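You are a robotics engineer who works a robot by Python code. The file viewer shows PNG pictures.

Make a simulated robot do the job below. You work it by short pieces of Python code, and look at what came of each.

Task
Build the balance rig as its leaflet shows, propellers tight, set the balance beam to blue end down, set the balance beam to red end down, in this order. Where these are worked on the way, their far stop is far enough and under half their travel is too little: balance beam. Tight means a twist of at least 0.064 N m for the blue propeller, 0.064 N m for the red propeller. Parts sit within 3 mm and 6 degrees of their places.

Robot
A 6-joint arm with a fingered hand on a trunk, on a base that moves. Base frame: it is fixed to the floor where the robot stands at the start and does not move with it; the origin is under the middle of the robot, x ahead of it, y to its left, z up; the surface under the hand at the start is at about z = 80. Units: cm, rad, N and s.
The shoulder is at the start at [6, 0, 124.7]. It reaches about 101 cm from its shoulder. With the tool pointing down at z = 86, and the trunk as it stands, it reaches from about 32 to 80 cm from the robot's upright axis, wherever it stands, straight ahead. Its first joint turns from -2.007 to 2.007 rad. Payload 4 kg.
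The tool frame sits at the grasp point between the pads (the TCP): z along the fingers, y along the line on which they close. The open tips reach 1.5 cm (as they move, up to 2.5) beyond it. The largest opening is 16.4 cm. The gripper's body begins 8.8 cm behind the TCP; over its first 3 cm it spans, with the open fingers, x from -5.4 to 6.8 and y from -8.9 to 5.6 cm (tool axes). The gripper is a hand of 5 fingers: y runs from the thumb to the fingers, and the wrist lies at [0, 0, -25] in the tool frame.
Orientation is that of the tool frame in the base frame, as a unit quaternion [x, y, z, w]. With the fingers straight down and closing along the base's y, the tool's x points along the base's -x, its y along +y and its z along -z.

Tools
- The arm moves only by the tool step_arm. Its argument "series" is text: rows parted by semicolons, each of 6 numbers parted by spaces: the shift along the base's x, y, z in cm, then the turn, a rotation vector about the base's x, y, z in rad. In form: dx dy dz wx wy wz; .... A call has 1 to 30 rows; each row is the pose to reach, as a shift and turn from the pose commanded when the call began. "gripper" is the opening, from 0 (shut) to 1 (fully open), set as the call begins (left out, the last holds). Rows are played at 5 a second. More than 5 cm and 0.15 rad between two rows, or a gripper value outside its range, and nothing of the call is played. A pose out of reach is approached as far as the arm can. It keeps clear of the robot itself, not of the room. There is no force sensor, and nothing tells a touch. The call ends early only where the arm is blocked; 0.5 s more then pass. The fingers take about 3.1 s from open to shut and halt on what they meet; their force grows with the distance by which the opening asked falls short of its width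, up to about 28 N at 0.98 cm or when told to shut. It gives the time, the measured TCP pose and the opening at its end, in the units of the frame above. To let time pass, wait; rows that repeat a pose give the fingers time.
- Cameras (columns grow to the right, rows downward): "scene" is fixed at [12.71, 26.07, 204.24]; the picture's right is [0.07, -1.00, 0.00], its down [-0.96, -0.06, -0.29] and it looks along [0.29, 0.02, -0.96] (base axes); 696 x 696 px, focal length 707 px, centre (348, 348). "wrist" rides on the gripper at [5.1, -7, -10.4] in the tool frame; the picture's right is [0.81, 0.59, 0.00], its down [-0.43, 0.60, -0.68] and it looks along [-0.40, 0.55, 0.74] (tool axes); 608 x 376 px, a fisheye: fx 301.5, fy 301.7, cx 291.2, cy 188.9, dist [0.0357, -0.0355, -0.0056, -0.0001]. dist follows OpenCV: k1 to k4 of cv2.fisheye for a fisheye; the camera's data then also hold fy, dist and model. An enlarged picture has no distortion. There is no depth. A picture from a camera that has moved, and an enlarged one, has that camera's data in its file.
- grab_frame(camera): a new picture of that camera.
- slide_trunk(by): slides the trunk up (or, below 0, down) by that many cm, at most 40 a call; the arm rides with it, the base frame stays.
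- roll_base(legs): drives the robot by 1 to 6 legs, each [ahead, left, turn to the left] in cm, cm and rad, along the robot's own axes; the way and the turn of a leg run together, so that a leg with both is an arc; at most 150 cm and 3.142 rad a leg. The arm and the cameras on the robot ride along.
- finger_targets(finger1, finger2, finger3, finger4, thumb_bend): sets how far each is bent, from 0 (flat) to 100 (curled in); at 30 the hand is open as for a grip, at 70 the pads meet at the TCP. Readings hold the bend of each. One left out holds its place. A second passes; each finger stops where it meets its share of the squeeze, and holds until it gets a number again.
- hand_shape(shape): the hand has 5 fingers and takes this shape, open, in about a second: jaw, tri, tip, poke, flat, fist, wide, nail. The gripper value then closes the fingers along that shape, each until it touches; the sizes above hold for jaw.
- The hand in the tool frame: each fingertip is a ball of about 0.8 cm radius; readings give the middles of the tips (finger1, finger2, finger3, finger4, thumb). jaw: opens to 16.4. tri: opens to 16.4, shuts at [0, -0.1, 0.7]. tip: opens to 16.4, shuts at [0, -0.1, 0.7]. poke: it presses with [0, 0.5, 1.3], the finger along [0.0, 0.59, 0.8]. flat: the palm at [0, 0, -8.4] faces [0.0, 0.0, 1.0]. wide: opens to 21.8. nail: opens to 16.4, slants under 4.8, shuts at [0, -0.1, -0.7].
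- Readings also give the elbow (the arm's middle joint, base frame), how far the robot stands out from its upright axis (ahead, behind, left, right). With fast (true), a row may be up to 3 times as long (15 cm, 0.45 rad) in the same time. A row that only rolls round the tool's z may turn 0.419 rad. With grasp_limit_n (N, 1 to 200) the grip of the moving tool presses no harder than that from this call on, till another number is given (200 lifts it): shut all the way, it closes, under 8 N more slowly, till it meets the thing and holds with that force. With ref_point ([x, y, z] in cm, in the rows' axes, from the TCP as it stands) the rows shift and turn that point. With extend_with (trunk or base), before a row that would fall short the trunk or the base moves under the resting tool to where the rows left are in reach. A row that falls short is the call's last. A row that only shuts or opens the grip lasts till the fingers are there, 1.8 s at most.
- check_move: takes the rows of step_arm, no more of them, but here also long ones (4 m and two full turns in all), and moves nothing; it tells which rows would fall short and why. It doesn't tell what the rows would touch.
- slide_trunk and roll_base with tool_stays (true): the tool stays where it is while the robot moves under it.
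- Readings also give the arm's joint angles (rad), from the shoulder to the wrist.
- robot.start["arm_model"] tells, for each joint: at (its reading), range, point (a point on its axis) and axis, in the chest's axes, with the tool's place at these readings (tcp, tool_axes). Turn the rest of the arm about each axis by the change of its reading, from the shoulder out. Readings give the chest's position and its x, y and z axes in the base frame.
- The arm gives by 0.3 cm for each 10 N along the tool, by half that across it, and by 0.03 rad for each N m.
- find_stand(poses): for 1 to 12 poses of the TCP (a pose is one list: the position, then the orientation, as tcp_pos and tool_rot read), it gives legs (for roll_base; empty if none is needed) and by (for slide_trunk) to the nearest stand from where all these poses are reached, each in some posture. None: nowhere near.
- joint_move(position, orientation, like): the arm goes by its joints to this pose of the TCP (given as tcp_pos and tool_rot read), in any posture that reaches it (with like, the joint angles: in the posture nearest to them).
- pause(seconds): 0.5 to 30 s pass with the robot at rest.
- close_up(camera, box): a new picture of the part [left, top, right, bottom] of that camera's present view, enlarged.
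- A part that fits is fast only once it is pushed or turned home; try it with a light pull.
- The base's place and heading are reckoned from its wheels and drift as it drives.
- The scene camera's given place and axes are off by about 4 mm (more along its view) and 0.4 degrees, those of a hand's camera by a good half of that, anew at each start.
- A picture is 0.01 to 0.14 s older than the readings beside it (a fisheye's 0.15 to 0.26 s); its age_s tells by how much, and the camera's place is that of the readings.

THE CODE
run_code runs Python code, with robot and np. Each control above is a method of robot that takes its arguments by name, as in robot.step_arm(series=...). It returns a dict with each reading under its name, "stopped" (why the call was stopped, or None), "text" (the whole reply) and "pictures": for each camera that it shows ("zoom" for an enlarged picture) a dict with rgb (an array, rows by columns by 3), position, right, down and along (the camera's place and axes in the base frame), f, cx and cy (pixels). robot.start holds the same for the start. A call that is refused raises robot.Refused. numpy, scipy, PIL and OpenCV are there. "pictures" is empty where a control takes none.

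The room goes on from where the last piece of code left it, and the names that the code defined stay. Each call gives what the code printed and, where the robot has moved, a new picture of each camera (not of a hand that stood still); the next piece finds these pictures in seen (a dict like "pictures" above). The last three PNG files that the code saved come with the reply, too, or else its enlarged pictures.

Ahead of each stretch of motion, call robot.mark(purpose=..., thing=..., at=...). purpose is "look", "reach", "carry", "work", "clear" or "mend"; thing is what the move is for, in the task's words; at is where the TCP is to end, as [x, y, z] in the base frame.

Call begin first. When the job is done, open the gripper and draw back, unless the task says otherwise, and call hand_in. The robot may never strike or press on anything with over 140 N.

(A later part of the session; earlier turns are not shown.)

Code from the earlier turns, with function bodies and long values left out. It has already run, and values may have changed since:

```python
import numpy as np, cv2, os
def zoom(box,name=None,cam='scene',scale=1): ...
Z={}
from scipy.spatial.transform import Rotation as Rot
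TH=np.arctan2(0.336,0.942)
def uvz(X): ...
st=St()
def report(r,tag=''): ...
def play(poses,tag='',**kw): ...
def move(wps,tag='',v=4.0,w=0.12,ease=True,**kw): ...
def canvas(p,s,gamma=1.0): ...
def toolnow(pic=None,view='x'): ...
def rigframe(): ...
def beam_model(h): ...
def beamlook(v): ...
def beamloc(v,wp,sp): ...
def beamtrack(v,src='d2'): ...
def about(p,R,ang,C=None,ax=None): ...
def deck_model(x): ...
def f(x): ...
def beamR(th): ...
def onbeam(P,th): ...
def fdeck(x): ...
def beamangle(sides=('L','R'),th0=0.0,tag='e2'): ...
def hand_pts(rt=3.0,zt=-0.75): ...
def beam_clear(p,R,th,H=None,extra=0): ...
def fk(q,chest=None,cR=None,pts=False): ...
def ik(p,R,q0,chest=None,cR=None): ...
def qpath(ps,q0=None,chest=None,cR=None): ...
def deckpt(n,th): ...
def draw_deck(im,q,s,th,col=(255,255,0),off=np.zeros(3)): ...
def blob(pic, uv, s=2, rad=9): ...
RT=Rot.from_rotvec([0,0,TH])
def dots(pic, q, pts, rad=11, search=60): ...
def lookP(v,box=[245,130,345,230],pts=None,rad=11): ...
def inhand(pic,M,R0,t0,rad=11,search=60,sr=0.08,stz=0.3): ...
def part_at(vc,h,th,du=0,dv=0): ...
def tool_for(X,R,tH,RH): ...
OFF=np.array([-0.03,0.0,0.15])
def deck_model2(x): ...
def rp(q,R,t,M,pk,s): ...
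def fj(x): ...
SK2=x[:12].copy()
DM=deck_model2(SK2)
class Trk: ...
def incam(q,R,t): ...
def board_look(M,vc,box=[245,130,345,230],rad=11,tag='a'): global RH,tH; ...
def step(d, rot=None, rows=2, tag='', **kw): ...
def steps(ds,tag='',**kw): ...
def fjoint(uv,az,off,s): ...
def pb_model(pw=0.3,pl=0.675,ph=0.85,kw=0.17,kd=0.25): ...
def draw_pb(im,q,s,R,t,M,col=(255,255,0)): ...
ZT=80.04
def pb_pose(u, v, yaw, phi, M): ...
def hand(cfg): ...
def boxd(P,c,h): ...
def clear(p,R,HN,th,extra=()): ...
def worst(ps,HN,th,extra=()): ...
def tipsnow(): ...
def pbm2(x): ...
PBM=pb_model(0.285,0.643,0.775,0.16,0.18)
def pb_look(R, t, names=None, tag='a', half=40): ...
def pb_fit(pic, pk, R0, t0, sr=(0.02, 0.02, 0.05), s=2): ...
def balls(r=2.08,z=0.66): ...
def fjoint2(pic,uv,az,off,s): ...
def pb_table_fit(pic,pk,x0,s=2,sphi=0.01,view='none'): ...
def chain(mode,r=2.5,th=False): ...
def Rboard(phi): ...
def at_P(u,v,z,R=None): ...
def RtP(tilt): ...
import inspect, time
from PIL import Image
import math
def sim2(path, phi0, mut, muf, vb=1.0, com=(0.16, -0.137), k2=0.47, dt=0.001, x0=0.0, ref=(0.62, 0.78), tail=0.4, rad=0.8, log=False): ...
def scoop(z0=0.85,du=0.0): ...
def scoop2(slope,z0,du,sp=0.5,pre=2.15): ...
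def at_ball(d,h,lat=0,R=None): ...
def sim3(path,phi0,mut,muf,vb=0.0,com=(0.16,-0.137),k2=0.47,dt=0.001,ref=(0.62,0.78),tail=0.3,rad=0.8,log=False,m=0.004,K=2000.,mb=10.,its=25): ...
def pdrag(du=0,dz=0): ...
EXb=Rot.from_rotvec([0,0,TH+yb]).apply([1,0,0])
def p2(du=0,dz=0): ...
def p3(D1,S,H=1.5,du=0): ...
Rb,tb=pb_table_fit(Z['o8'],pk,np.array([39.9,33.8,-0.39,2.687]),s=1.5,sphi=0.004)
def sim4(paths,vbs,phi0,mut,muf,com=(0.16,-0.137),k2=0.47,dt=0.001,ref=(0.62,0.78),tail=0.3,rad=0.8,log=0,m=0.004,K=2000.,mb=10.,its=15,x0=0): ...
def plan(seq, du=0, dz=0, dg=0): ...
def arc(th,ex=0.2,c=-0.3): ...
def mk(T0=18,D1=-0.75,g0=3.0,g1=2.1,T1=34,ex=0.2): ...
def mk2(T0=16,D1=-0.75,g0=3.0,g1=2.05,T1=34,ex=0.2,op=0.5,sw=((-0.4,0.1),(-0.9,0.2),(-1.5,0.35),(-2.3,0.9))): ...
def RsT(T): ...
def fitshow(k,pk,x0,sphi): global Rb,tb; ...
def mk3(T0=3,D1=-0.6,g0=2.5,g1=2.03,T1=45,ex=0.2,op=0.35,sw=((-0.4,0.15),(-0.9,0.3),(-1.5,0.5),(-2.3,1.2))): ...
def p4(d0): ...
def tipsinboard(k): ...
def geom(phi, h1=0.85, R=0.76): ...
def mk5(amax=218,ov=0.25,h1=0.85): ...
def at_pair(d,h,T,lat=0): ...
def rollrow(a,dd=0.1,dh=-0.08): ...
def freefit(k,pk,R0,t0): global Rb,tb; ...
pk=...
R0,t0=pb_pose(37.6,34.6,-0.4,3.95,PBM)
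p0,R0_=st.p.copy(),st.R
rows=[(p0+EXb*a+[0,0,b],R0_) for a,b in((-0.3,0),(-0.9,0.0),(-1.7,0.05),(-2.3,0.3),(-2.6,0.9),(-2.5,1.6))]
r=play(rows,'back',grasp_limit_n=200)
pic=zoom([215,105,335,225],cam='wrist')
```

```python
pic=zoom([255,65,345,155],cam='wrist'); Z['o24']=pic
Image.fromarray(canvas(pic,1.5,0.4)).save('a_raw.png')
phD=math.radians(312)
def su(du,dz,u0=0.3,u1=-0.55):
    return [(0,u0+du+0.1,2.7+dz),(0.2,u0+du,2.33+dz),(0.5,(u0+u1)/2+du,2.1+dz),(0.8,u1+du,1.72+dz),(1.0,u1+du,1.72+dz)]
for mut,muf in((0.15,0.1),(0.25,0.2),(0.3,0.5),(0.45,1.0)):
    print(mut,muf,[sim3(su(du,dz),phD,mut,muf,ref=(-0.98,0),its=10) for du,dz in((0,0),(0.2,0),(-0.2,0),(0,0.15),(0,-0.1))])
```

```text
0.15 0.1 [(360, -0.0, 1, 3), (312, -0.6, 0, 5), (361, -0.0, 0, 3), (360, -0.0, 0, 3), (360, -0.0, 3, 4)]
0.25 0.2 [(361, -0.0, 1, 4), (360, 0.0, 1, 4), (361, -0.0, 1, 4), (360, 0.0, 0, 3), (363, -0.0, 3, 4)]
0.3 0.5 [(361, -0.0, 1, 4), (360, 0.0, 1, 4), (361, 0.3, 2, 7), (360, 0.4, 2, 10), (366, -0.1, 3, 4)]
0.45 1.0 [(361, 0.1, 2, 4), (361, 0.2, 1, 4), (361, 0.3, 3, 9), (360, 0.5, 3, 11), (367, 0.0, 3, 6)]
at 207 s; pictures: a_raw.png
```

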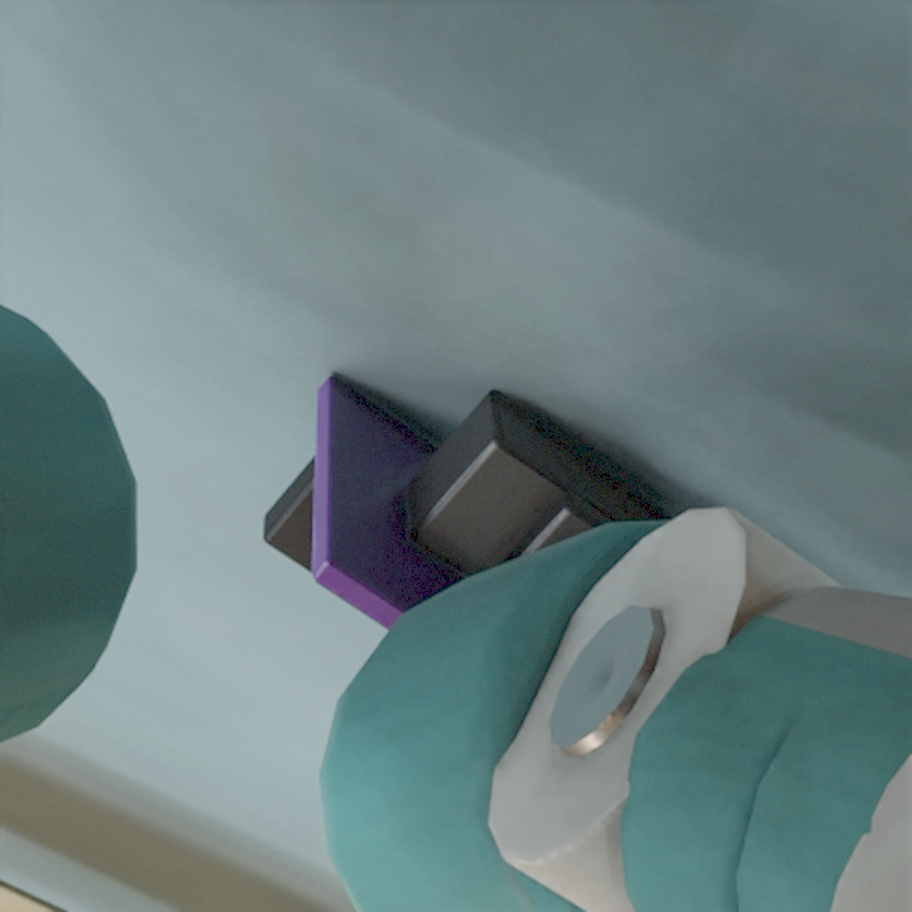

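```python
pk={'dR':(332,373),'DR':(319,391),'aR':(329,564),'AR':(314,577),'ER':(493,389),'GR':(495,441),'gR':(416,539),'eR':(403,494),'CR':(265,516),'BR':(265,540),'FR':(566,507)}
fitshow('o24',pk,[36.3,35.2,-0.39,np.radians(312)],0.01)
yb=(RT.inv()*Rb).apply([0,1,0]); yb=float(np.arctan2(-yb[0],yb[1])); EXb=Rot.from_rotvec([0,0,TH+yb]).apply([1,0,0]); EYb=Rot.from_rotvec([0,0,TH+yb]).apply([0,1,0])
Bm=Rb.apply([-0.98,0,0])+tb; print('A',uvz(Bm),np.degrees(yb)); Bm[2]=ZT
r1=1.22; mid=np.array([r1*np.cos(np.radians(-18)),r1*np.sin(np.radians(-18)),0.68]); Rs=RsT(0)
ps=at_ball(0.35,2.7); robot.mark(purpose='mend',thing='purple board',at=list(map(float,ps[0])))
r=move([at_ball(-1.0,3.1,0,RsT(32)),at_ball(0.35,3.0,0,RsT(6)),ps],'pre',v=1.5,w=0.12)
pic=zoom([245,75,345,175],cam='wrist'); Z['o25']=pic
Image.fromarray(canvas(pic,1.5,0.45)).save('a_raw.png'); print(r['fingertips'])
```

```text
board [36.563 35.392 -0.426  5.467 -0.125] [-24.391 313.211] res 8.0
B [-1.23  0.08] ball rel [-3.3  -0.1   1.75]
C [-1.05  0.08] ball rel [-3.48 -0.1   1.94]
ball in board [-2.909 -0.206 -0.422]
A [35.6   35.684 81.602] -24.39100486349781
pre t 209.1 stopped None uvz [37.018 34.934 83.55 ] err(uvz) [-0.012 -0.102  0.13 ] rot err [-0.001 -0.002 -0.005] open 1.44
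[[1.18, -0.38, 0.69], [1.7, 2.28, 0.63], [-1.7, 2.34, 0.62], [-2.72, -0.88, 0.68], [-0.02, -2.98, 0.73]]
at 209 s; pictures: scene, wrist, a.png, a_raw.png
```

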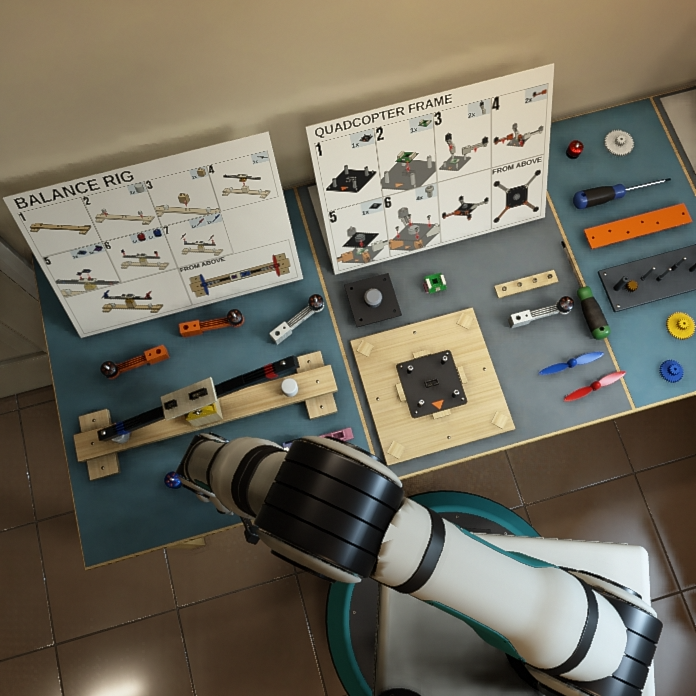

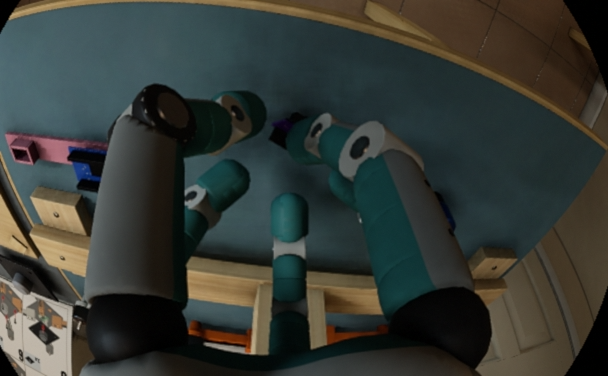

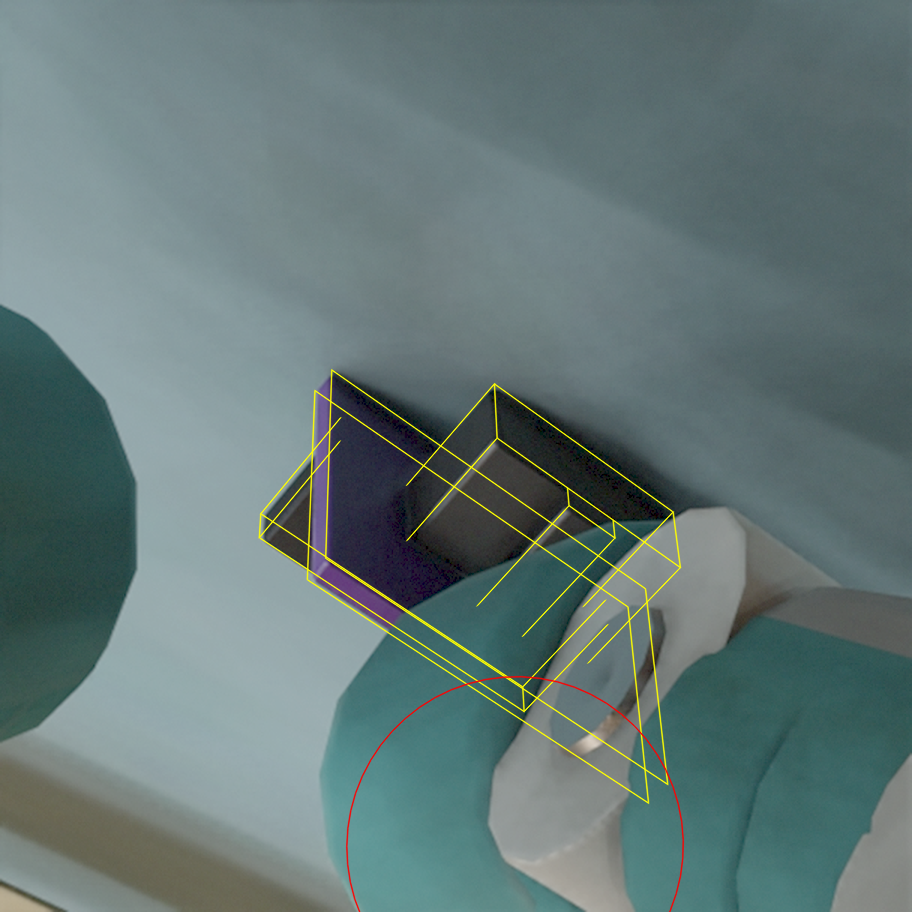

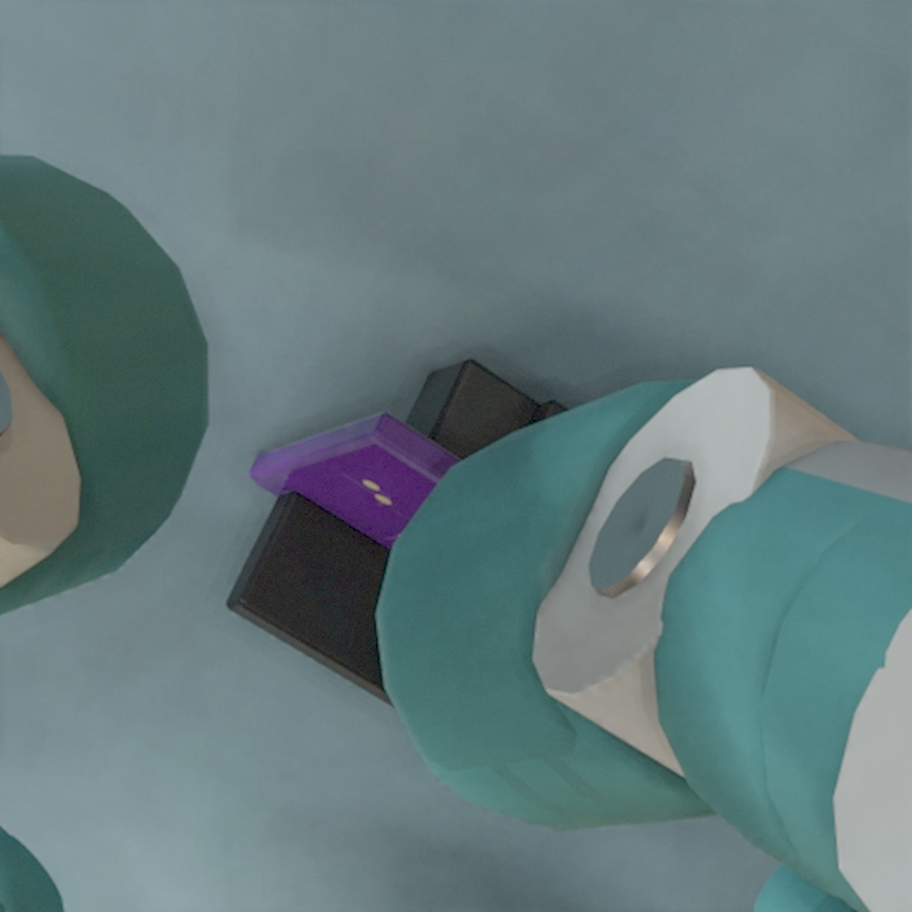

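```python
pk={'aR':(386,412),'AR':(376,433),'dR':(259,453),'DR':(249,473),'GR':(471,358),'ER':(430,374),'FR':(551,402),'CR':(227,606),'BR':(240,603),'bR':(297,492)}
fitshow('o25',pk,[36.4,35.3,-0.42,np.radians(312)],0.01)
tp,tR=toolnow(Z['o25'],'none'); A_=Rb.apply([-0.98,0,0])+tb; C=tp+tR.apply(mid); print('A',np.round([(A_-Bm)@EXb,(A_-Bm)@EYb,A_[2]-ZT],2),'ball',np.round([(C-Bm)@EXb,(C-Bm)@EYb,C[2]-ZT],2))
```

```text
board [36.567 35.324 -0.429  5.468 -0.015] [-24.552 313.29 ] res 5.1
B [2.01 0.06] ball rel [-1.64 -0.03  1.92]
C [2.19 0.06] ball rel [-1.82 -0.03  2.11]
ball in board [-1.902 -0.031  0.902]
A [0.35 0.07 1.56] ball [0.37 0.04 2.85]
at 209 s; pictures: a.png
```

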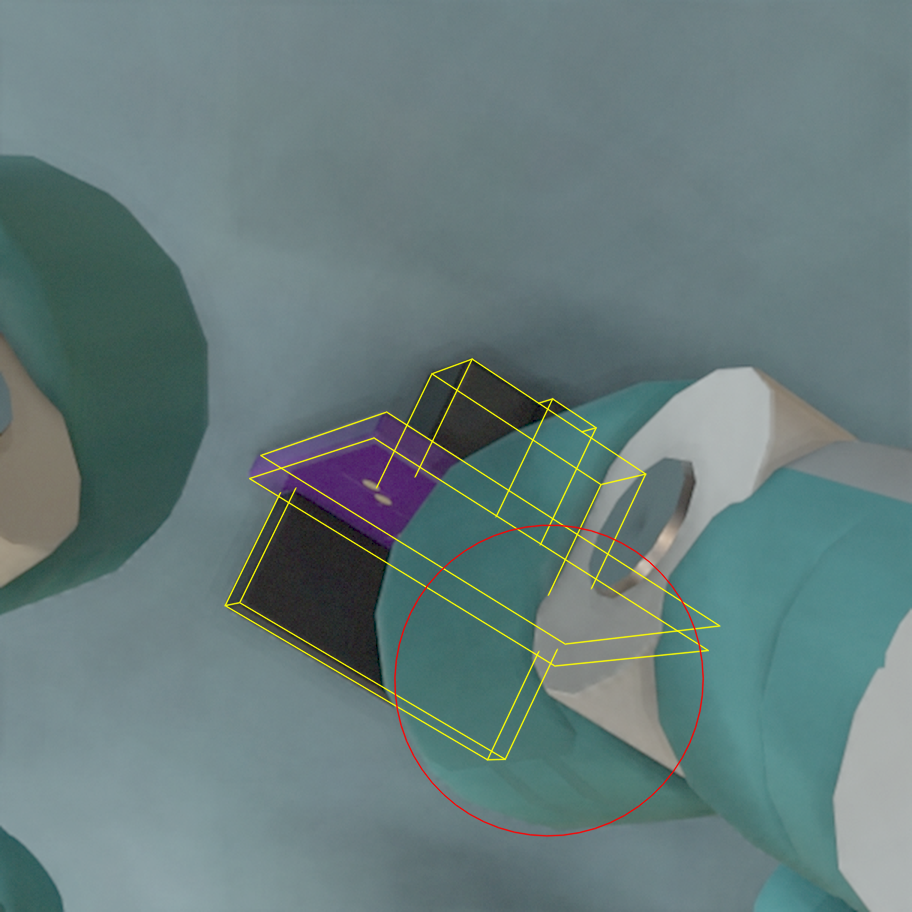

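```python
rows=[at_ball(d,h,0.06,RsT(T_)) for d,h,T_ in [(0.7,2.55,-1),(0.75,2.25,-2),(0.5,2.05,-3.5),(0.2,1.87,-5),(-0.05,1.7,-6),(-0.15,1.6,-7)]]
robot.mark(purpose='mend',thing='purple board',at=list(map(float,rows[-1][0])))
r=play(rows,'stand'); print(r['fingertips'])
pic=zoom([245,95,345,195],cam='wrist'); Z['o26']=pic
Image.fromarray(canvas(pic,1.5,0.45)).save('a_raw.png')
```

```text
stand t 210.7 stopped None uvz [36.675 35.163 82.42 ] err(uvz) [ 0.008 -0.104  0.254] rot err [-0.004  0.001  0.004] open 1.44
[[1.15, -0.31, 0.72], [1.7, 2.28, 0.63], [-1.7, 2.34, 0.62], [-2.72, -0.88, 0.68], [-0.02, -2.98, 0.73]]
at 211 s; pictures: scene, wrist, a_raw.png
```

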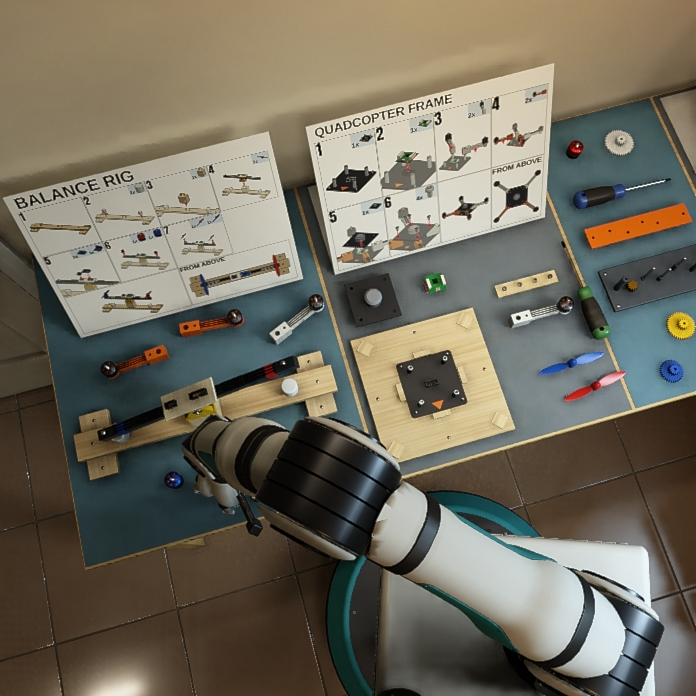

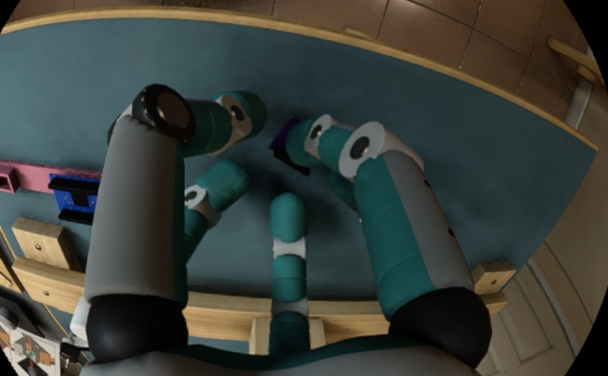

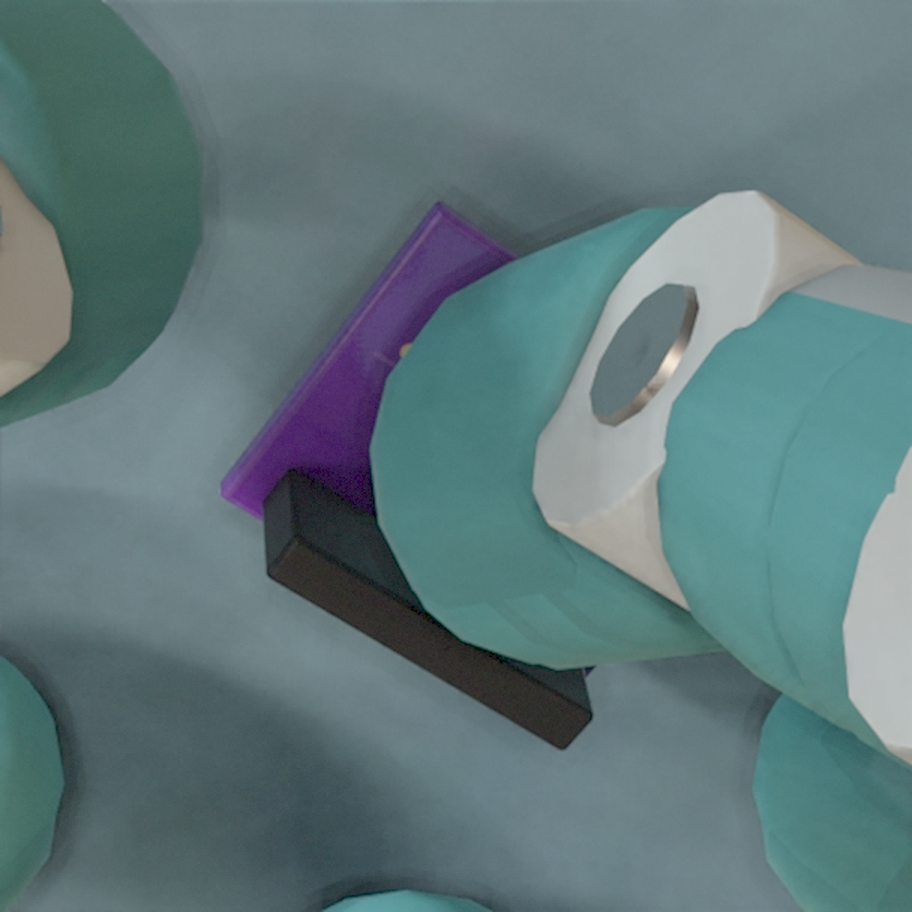

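```python
pk={'aR':(439,201),'AR':(439,210),'dR':(221,485),'DR':(221,494),'bR':(294,468),'cR':(264,504),'BR':(297,539),'CR':(268,575),'BL':(593,715),'CL':(564,750)}
R0,t0=pb_pose(35.8,35.6,-0.43,0.0,PBM); freefit('o26',pk,R0,t0); tipsinboard('o26'); print(uvz(tb))
```

```text
phi 1.2 y axis [ 0.02  1.   -0.01] res 5.1
CL [1.22 1.1  1.58]
CR [ 1.18 -0.88  1.6 ]
dL [1.34 1.27 0.64]
dR [ 1.29 -1.08  0.66]
f1 in board [-0.29 -0.01  0.82] h 1.6 dist plug [0.98] pcb [0.82]
f2 in board [-0.06  2.62  0.89] h 1.65 dist plug [2.24] pcb [1.7]
f3 in board [3.18 1.7  0.43] h 1.26 dist plug [3.14] pcb [2.3]
f4 in board [ 3.21 -1.68  0.34] h 1.21 dist plug [3.15] pcb [2.31]
th in board [ 0.04 -2.91  0.74] h 1.56 dist plug [2.44] pcb [1.89]
[35.952 35.654 80.827]
at 211 s; pictures: a.png
```

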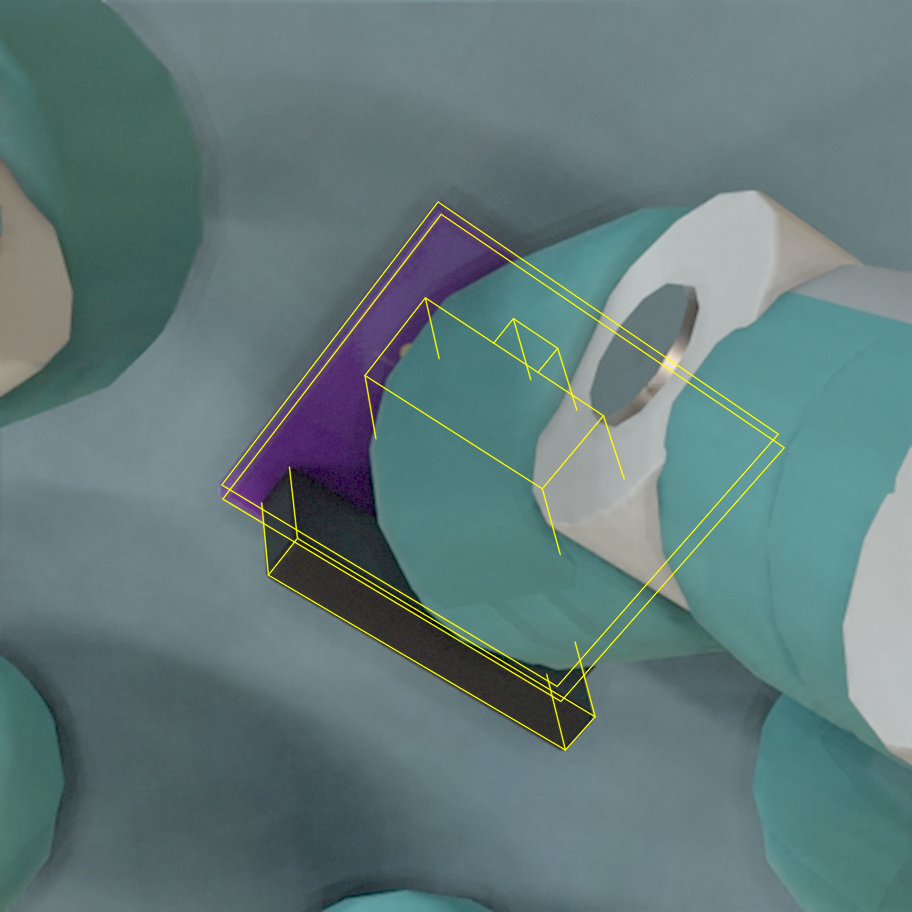

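```python
robot.mark(purpose='reach',thing='purple board',at=list(map(float,st.p)))
r=robot.finger_targets(finger1=70,finger3=70,finger4=70); report(r); print(r['bend'],r['fingertips'])
pic=zoom([245,95,345,195],cam='wrist'); Z['o27']=pic
Image.fromarray(canvas(pic,1.5,0.45)).save('a_raw.png')
```

```text
t 212.0 stopped None uvz [36.719 35.168 82.47 ] err(uvz) [ 0.052 -0.099  0.304] rot err [-0.002 -0.     0.002] open 1.43
[69.0, 60.0, 68.0, 68.0, 59.0] [[0.96, -0.26, 0.73], [1.7, 2.28, 0.63], [-0.49, 0.94, 0.93], [-0.96, -0.21, 0.78], [-0.02, -2.98, 0.73]]
at 212 s; pictures: scene, wrist, a_raw.png
```

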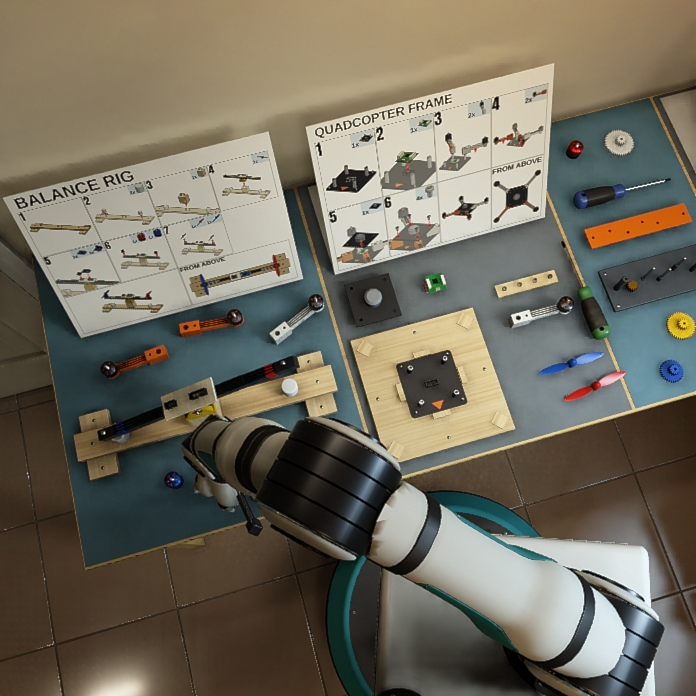

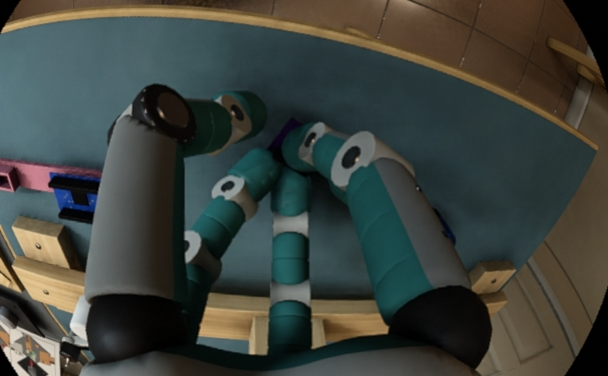

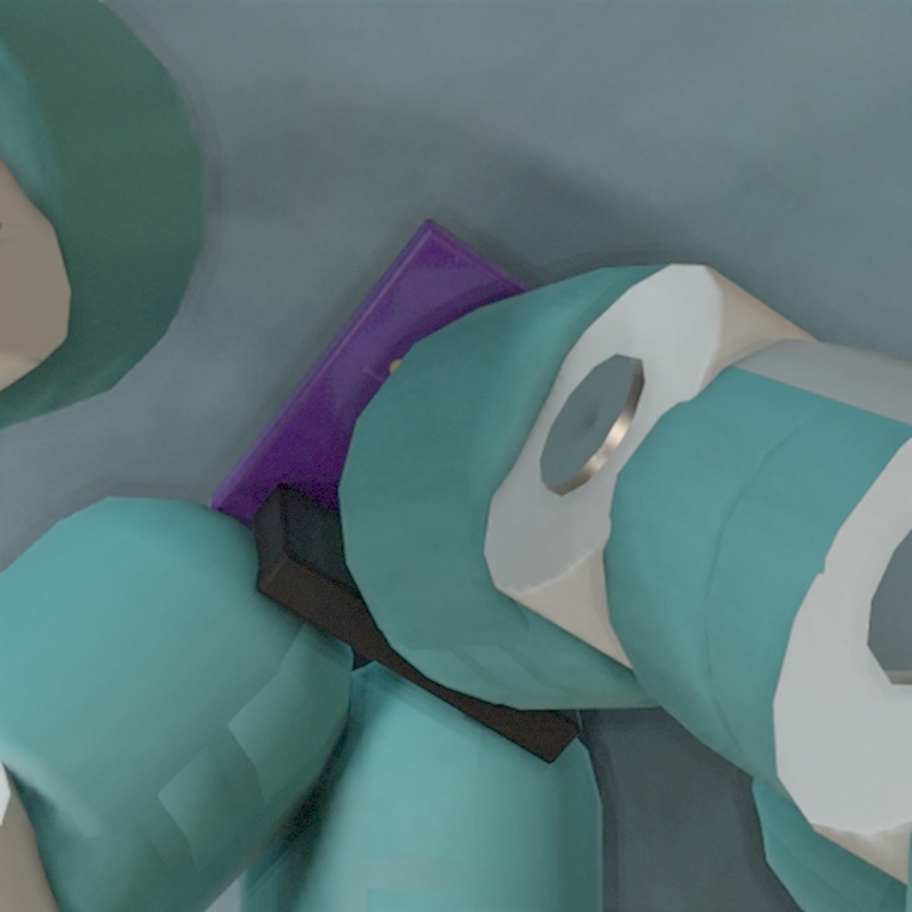

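```python
robot.mark(purpose='carry',thing='purple board',at=list(map(float,st.p+[0,0,0.8])))
r=play([(st.p+[0,0,0.4],st.R),(st.p+[0,0,0.85],st.R)],'lift'); print(r['fingertips'])
pic=zoom([245,95,345,195],cam='wrist'); Z['o28']=pic; Image.fromarray(canvas(pic,1.5,0.45)).save('b.png')
r=robot.finger_targets(finger2=0,thumb_bend=0); report(r); print(r['bend'],r['fingertips'])
pic=zoom([245,95,345,195],cam='wrist'); Z['o29']=pic
Image.fromarray(canvas(pic,1.5,0.45)).save('a_raw.png')
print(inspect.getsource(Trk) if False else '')
import types
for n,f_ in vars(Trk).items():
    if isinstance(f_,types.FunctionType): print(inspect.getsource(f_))
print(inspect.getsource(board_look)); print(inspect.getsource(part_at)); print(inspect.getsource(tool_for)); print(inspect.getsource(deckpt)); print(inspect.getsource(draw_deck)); print(DM); print(SK2); print(OFF)
```

```text
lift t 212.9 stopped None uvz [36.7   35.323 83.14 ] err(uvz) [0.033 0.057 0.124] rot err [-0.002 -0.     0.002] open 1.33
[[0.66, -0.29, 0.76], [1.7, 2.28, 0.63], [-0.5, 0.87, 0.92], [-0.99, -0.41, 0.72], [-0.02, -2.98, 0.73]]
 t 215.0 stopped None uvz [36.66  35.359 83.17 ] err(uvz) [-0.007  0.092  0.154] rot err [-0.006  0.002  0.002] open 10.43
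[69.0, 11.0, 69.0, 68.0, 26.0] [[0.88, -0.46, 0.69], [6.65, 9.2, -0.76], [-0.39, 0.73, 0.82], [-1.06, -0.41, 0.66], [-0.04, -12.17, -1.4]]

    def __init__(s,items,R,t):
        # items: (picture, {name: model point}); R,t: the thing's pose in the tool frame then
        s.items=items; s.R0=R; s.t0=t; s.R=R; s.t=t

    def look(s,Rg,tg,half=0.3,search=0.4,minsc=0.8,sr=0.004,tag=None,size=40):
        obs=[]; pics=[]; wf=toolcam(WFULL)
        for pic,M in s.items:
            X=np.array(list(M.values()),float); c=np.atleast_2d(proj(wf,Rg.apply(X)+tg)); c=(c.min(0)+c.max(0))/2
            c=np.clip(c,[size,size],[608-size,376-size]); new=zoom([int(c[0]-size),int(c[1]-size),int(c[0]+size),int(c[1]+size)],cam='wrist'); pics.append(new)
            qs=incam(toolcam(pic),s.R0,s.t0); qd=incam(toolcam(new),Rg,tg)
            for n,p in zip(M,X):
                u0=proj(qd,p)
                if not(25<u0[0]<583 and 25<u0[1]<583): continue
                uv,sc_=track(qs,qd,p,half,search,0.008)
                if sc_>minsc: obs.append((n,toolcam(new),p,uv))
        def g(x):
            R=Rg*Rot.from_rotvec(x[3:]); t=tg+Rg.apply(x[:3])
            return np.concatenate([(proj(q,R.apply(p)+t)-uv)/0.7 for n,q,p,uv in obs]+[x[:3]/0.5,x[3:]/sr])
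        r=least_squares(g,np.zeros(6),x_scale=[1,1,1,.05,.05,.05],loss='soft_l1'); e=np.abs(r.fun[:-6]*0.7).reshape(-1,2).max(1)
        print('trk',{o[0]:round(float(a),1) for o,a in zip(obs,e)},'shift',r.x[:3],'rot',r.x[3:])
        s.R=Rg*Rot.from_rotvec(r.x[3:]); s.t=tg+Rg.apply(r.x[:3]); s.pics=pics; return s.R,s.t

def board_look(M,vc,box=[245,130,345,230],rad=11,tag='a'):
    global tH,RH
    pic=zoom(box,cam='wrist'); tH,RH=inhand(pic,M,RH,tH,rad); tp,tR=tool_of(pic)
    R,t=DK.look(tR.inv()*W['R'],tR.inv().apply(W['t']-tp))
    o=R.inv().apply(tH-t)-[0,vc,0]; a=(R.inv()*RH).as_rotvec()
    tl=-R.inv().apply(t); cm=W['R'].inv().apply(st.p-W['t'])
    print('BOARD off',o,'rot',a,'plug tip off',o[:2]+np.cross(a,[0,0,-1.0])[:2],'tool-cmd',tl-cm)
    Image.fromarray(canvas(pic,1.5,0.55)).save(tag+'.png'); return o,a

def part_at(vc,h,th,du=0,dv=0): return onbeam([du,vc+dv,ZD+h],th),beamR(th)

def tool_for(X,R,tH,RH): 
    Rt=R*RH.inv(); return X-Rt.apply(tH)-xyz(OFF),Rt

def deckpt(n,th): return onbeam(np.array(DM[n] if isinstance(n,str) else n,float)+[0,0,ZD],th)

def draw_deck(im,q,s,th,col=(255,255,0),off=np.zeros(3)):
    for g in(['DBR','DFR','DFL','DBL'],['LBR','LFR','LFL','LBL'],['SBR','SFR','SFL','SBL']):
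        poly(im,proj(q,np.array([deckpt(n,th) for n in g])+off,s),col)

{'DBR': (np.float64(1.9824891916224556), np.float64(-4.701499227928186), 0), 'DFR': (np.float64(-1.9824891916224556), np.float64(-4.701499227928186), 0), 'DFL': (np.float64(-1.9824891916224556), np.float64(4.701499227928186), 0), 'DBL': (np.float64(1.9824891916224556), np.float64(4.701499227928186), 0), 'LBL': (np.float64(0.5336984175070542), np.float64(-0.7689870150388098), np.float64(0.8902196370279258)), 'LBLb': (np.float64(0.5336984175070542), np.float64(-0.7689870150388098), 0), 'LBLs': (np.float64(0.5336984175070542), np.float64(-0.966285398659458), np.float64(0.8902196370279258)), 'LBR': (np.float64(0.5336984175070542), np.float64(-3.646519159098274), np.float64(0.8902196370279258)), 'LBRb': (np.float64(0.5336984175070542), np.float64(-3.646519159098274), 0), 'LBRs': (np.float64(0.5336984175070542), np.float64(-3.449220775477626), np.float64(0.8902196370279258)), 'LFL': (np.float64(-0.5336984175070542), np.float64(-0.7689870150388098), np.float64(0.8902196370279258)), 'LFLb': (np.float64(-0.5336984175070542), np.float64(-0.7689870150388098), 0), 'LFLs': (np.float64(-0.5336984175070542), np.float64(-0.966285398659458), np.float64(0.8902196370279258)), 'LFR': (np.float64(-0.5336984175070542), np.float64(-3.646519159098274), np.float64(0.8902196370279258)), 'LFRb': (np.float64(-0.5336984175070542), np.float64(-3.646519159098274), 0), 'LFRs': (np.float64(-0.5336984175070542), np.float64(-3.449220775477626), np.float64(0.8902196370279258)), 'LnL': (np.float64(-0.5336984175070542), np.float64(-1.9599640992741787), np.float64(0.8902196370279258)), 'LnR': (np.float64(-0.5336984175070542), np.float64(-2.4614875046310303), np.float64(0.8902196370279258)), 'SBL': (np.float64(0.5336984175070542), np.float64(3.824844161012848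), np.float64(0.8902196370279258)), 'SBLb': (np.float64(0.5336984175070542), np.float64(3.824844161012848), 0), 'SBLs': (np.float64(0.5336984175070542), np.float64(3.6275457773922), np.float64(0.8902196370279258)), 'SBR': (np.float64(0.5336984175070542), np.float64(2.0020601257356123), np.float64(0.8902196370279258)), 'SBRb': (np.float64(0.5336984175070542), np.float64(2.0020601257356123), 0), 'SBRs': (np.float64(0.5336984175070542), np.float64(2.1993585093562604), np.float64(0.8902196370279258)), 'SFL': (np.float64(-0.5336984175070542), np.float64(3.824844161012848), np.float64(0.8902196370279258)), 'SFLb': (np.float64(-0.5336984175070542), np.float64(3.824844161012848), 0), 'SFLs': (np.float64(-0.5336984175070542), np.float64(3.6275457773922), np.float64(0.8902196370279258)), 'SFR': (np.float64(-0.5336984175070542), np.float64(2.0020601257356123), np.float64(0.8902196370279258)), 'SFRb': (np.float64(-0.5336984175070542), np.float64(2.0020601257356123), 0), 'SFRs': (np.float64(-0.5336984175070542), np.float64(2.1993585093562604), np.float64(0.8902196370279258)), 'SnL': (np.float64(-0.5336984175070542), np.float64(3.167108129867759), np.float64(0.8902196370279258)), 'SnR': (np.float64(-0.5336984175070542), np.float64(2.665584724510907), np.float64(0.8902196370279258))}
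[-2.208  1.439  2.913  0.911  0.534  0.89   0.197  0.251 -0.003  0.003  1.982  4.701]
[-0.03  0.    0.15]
at 215 s; pictures: scene, wrist, b.png, a_raw.png
```

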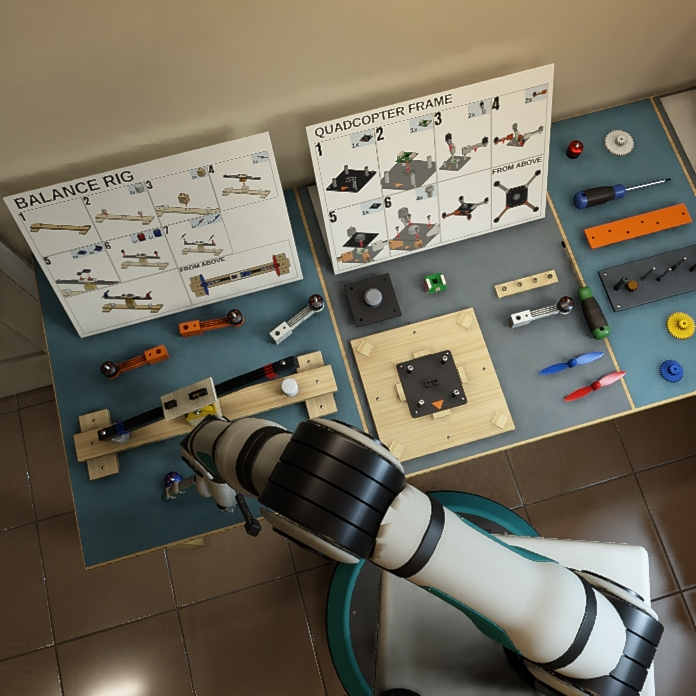

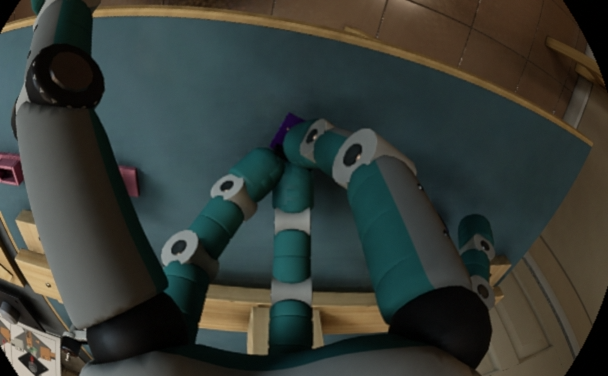

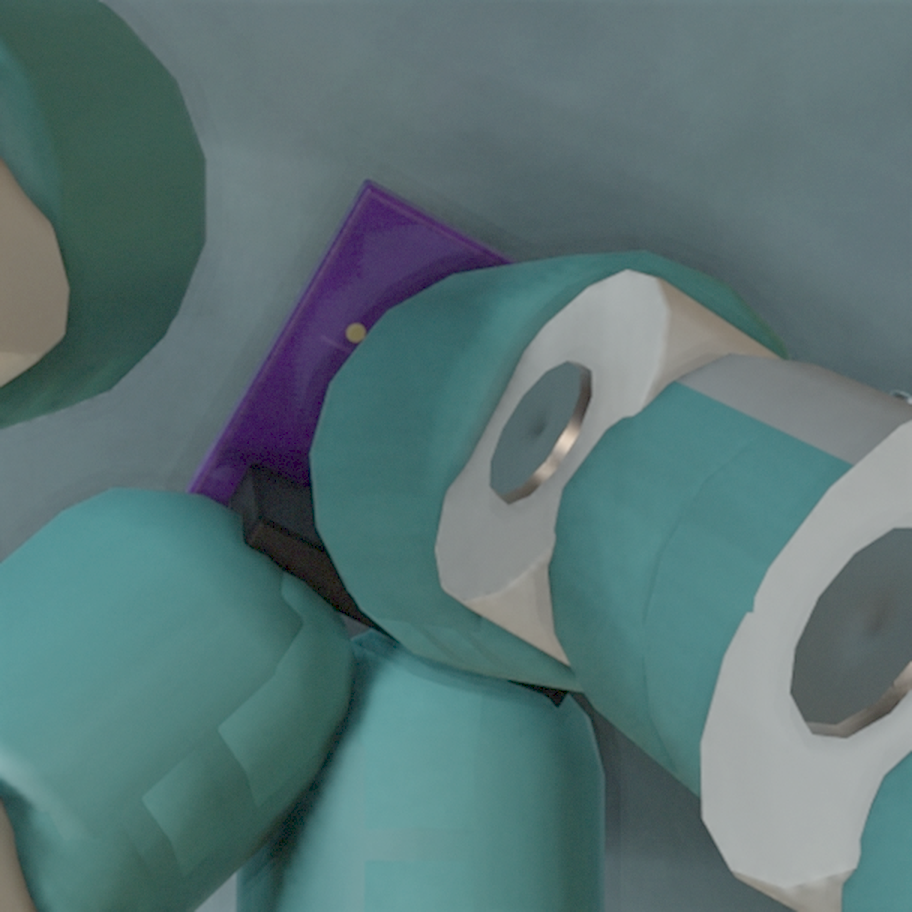

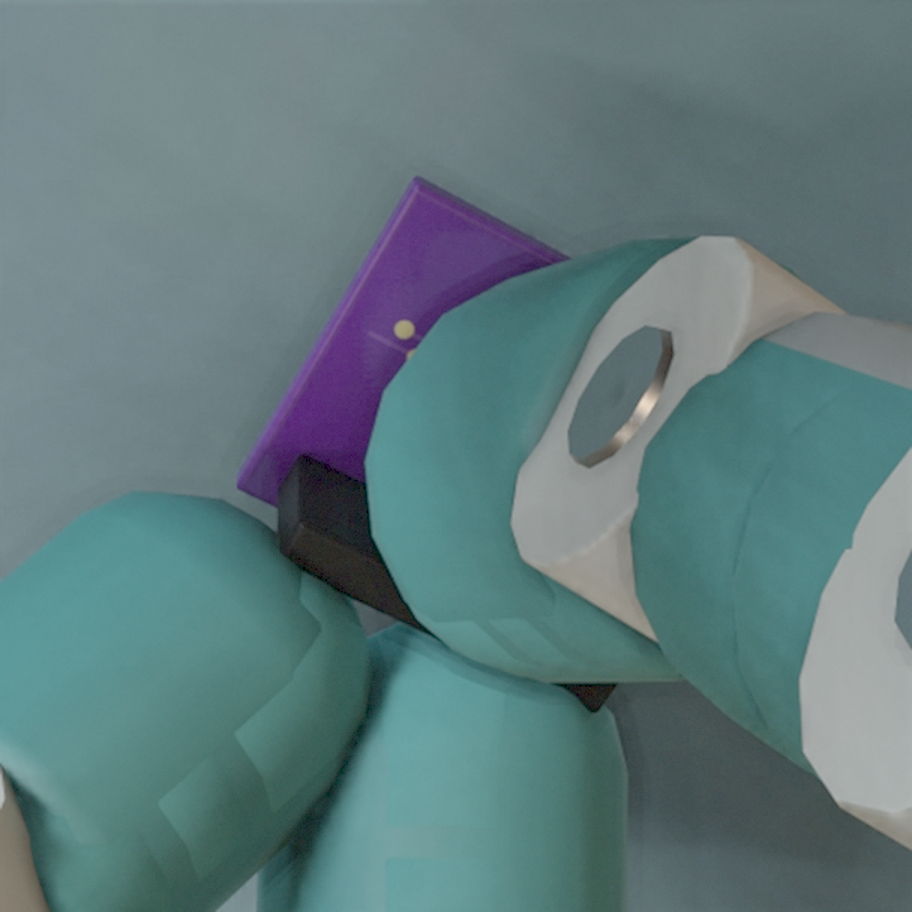

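```python
pk27={'aR':(429,218),'AR':(429,227),'dR':(211,501),'bR':(282,486),'cR':(254,520),'BR':(286,556),'CR':(257,590),'BL':(581,731),'CL':(552,764)}
pk28={'aR':(366,178),'AR':(366,187),'bR':(251,467),'cR':(230,505),'BR':(264,516),'CR':(243,544),'CL':(558,706)}
pk29={'aR':(416,175),'AR':(416,185),'dR':(238,476),'DR':(237,488),'bR':(303,454),'cR':(279,492),'BR':(303,524),'CR':(280,554),'CL':(596,713)}
for k,pk in(('o27',pk27),('o28',pk28),('o29',pk29)):
    print(k); freefit(k,pk,Rb,tb); print(uvz(tb))
    tp,tR=toolnow(Z[k],'none'); print('in tool',tR.inv().apply(tb-tp).round(2))
tipsinboard('o29')
```

```text
o27
phi 1.6 y axis [ 0.021  1.    -0.005] res 4.9
CL [1.38 1.14 1.61]
CR [ 1.34 -0.84  1.62]
dL [1.51 1.32 0.67]
dR [ 1.46 -1.03  0.68]
[36.127 35.627 80.85 ]
in tool [ 0.65 -0.13  1.49]
o28
phi 11.5 y axis [-0.083  0.996  0.031] res 7.1
CL [1.   1.09 2.34]
CR [ 1.17 -0.88  2.28]
dL [1.27 1.33 1.45]
dR [ 1.47 -1.02  1.38]
[35.976 35.595 81.415]
in tool [ 0.55 -0.27  1.82]
o29
phi 1.6 y axis [-0.099  0.994  0.038] res 5.4
CL [0.81 1.26 2.44]
CR [ 1.01 -0.71  2.37]
dL [0.92 1.49 1.51]
dR [ 1.15 -0.85  1.42]
[35.742 35.86  81.639]
in tool [ 0.87 -0.23  1.64]
f1 in board [ 0.04 -0.18  0.96] h 2.56 dist plug [1.12] pcb [0.96]
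f2 in board [-1.16 11.02  2.3 ] h 4.28 dist plug [10.7] pcb [10.11]
f3 in board [1.64 0.39 0.58] h 2.24 dist plug [1.55] pcb [0.88]
f4 in board [ 1.82 -0.92  0.75] h 2.36 dist plug [1.81] pcb [1.13]
th in board [ -3.45 -11.2    3.9 ] h 4.98 dist plug [11.75] pcb [11.04]
at 215 s; pictures: a.png
```

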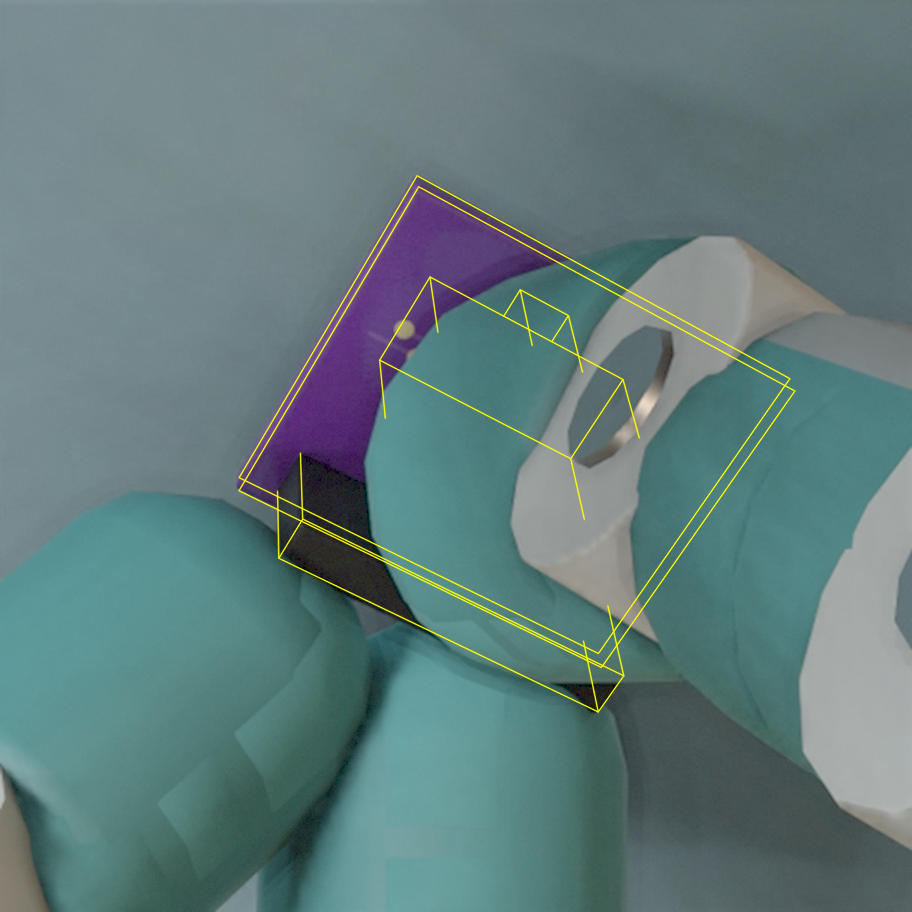

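```python
r=robot.pause(seconds=2); report(r); print(r['bend'],r['fingertips'])
pic=zoom([245,95,345,195],cam='wrist'); Z['o30']=pic
Image.fromarray(canvas(pic,1.5,0.45)).save('a_raw.png')
a=np.asarray(Z['o29']['rgb'],float); b=np.asarray(pic['rgb'],float); Image.fromarray(np.clip(128+3*(b-a),0,255).astype(np.uint8)).save('b.png')
```

```text
t 217.1 stopped None uvz [36.669 35.356 83.17 ] err(uvz) [0.002 0.089 0.154] rot err [-0.006  0.002  0.002] open 10.94
[70.0, 6.0, 69.0, 69.0, 14.0] [[0.83, -0.24, 0.67], [6.87, 9.44, -1.0], [-0.31, 0.8, 0.73], [-0.81, -0.38, 0.67], [-0.04, -12.35, -1.7]]
at 217 s; pictures: scene, wrist, a_raw.png, b.png
```

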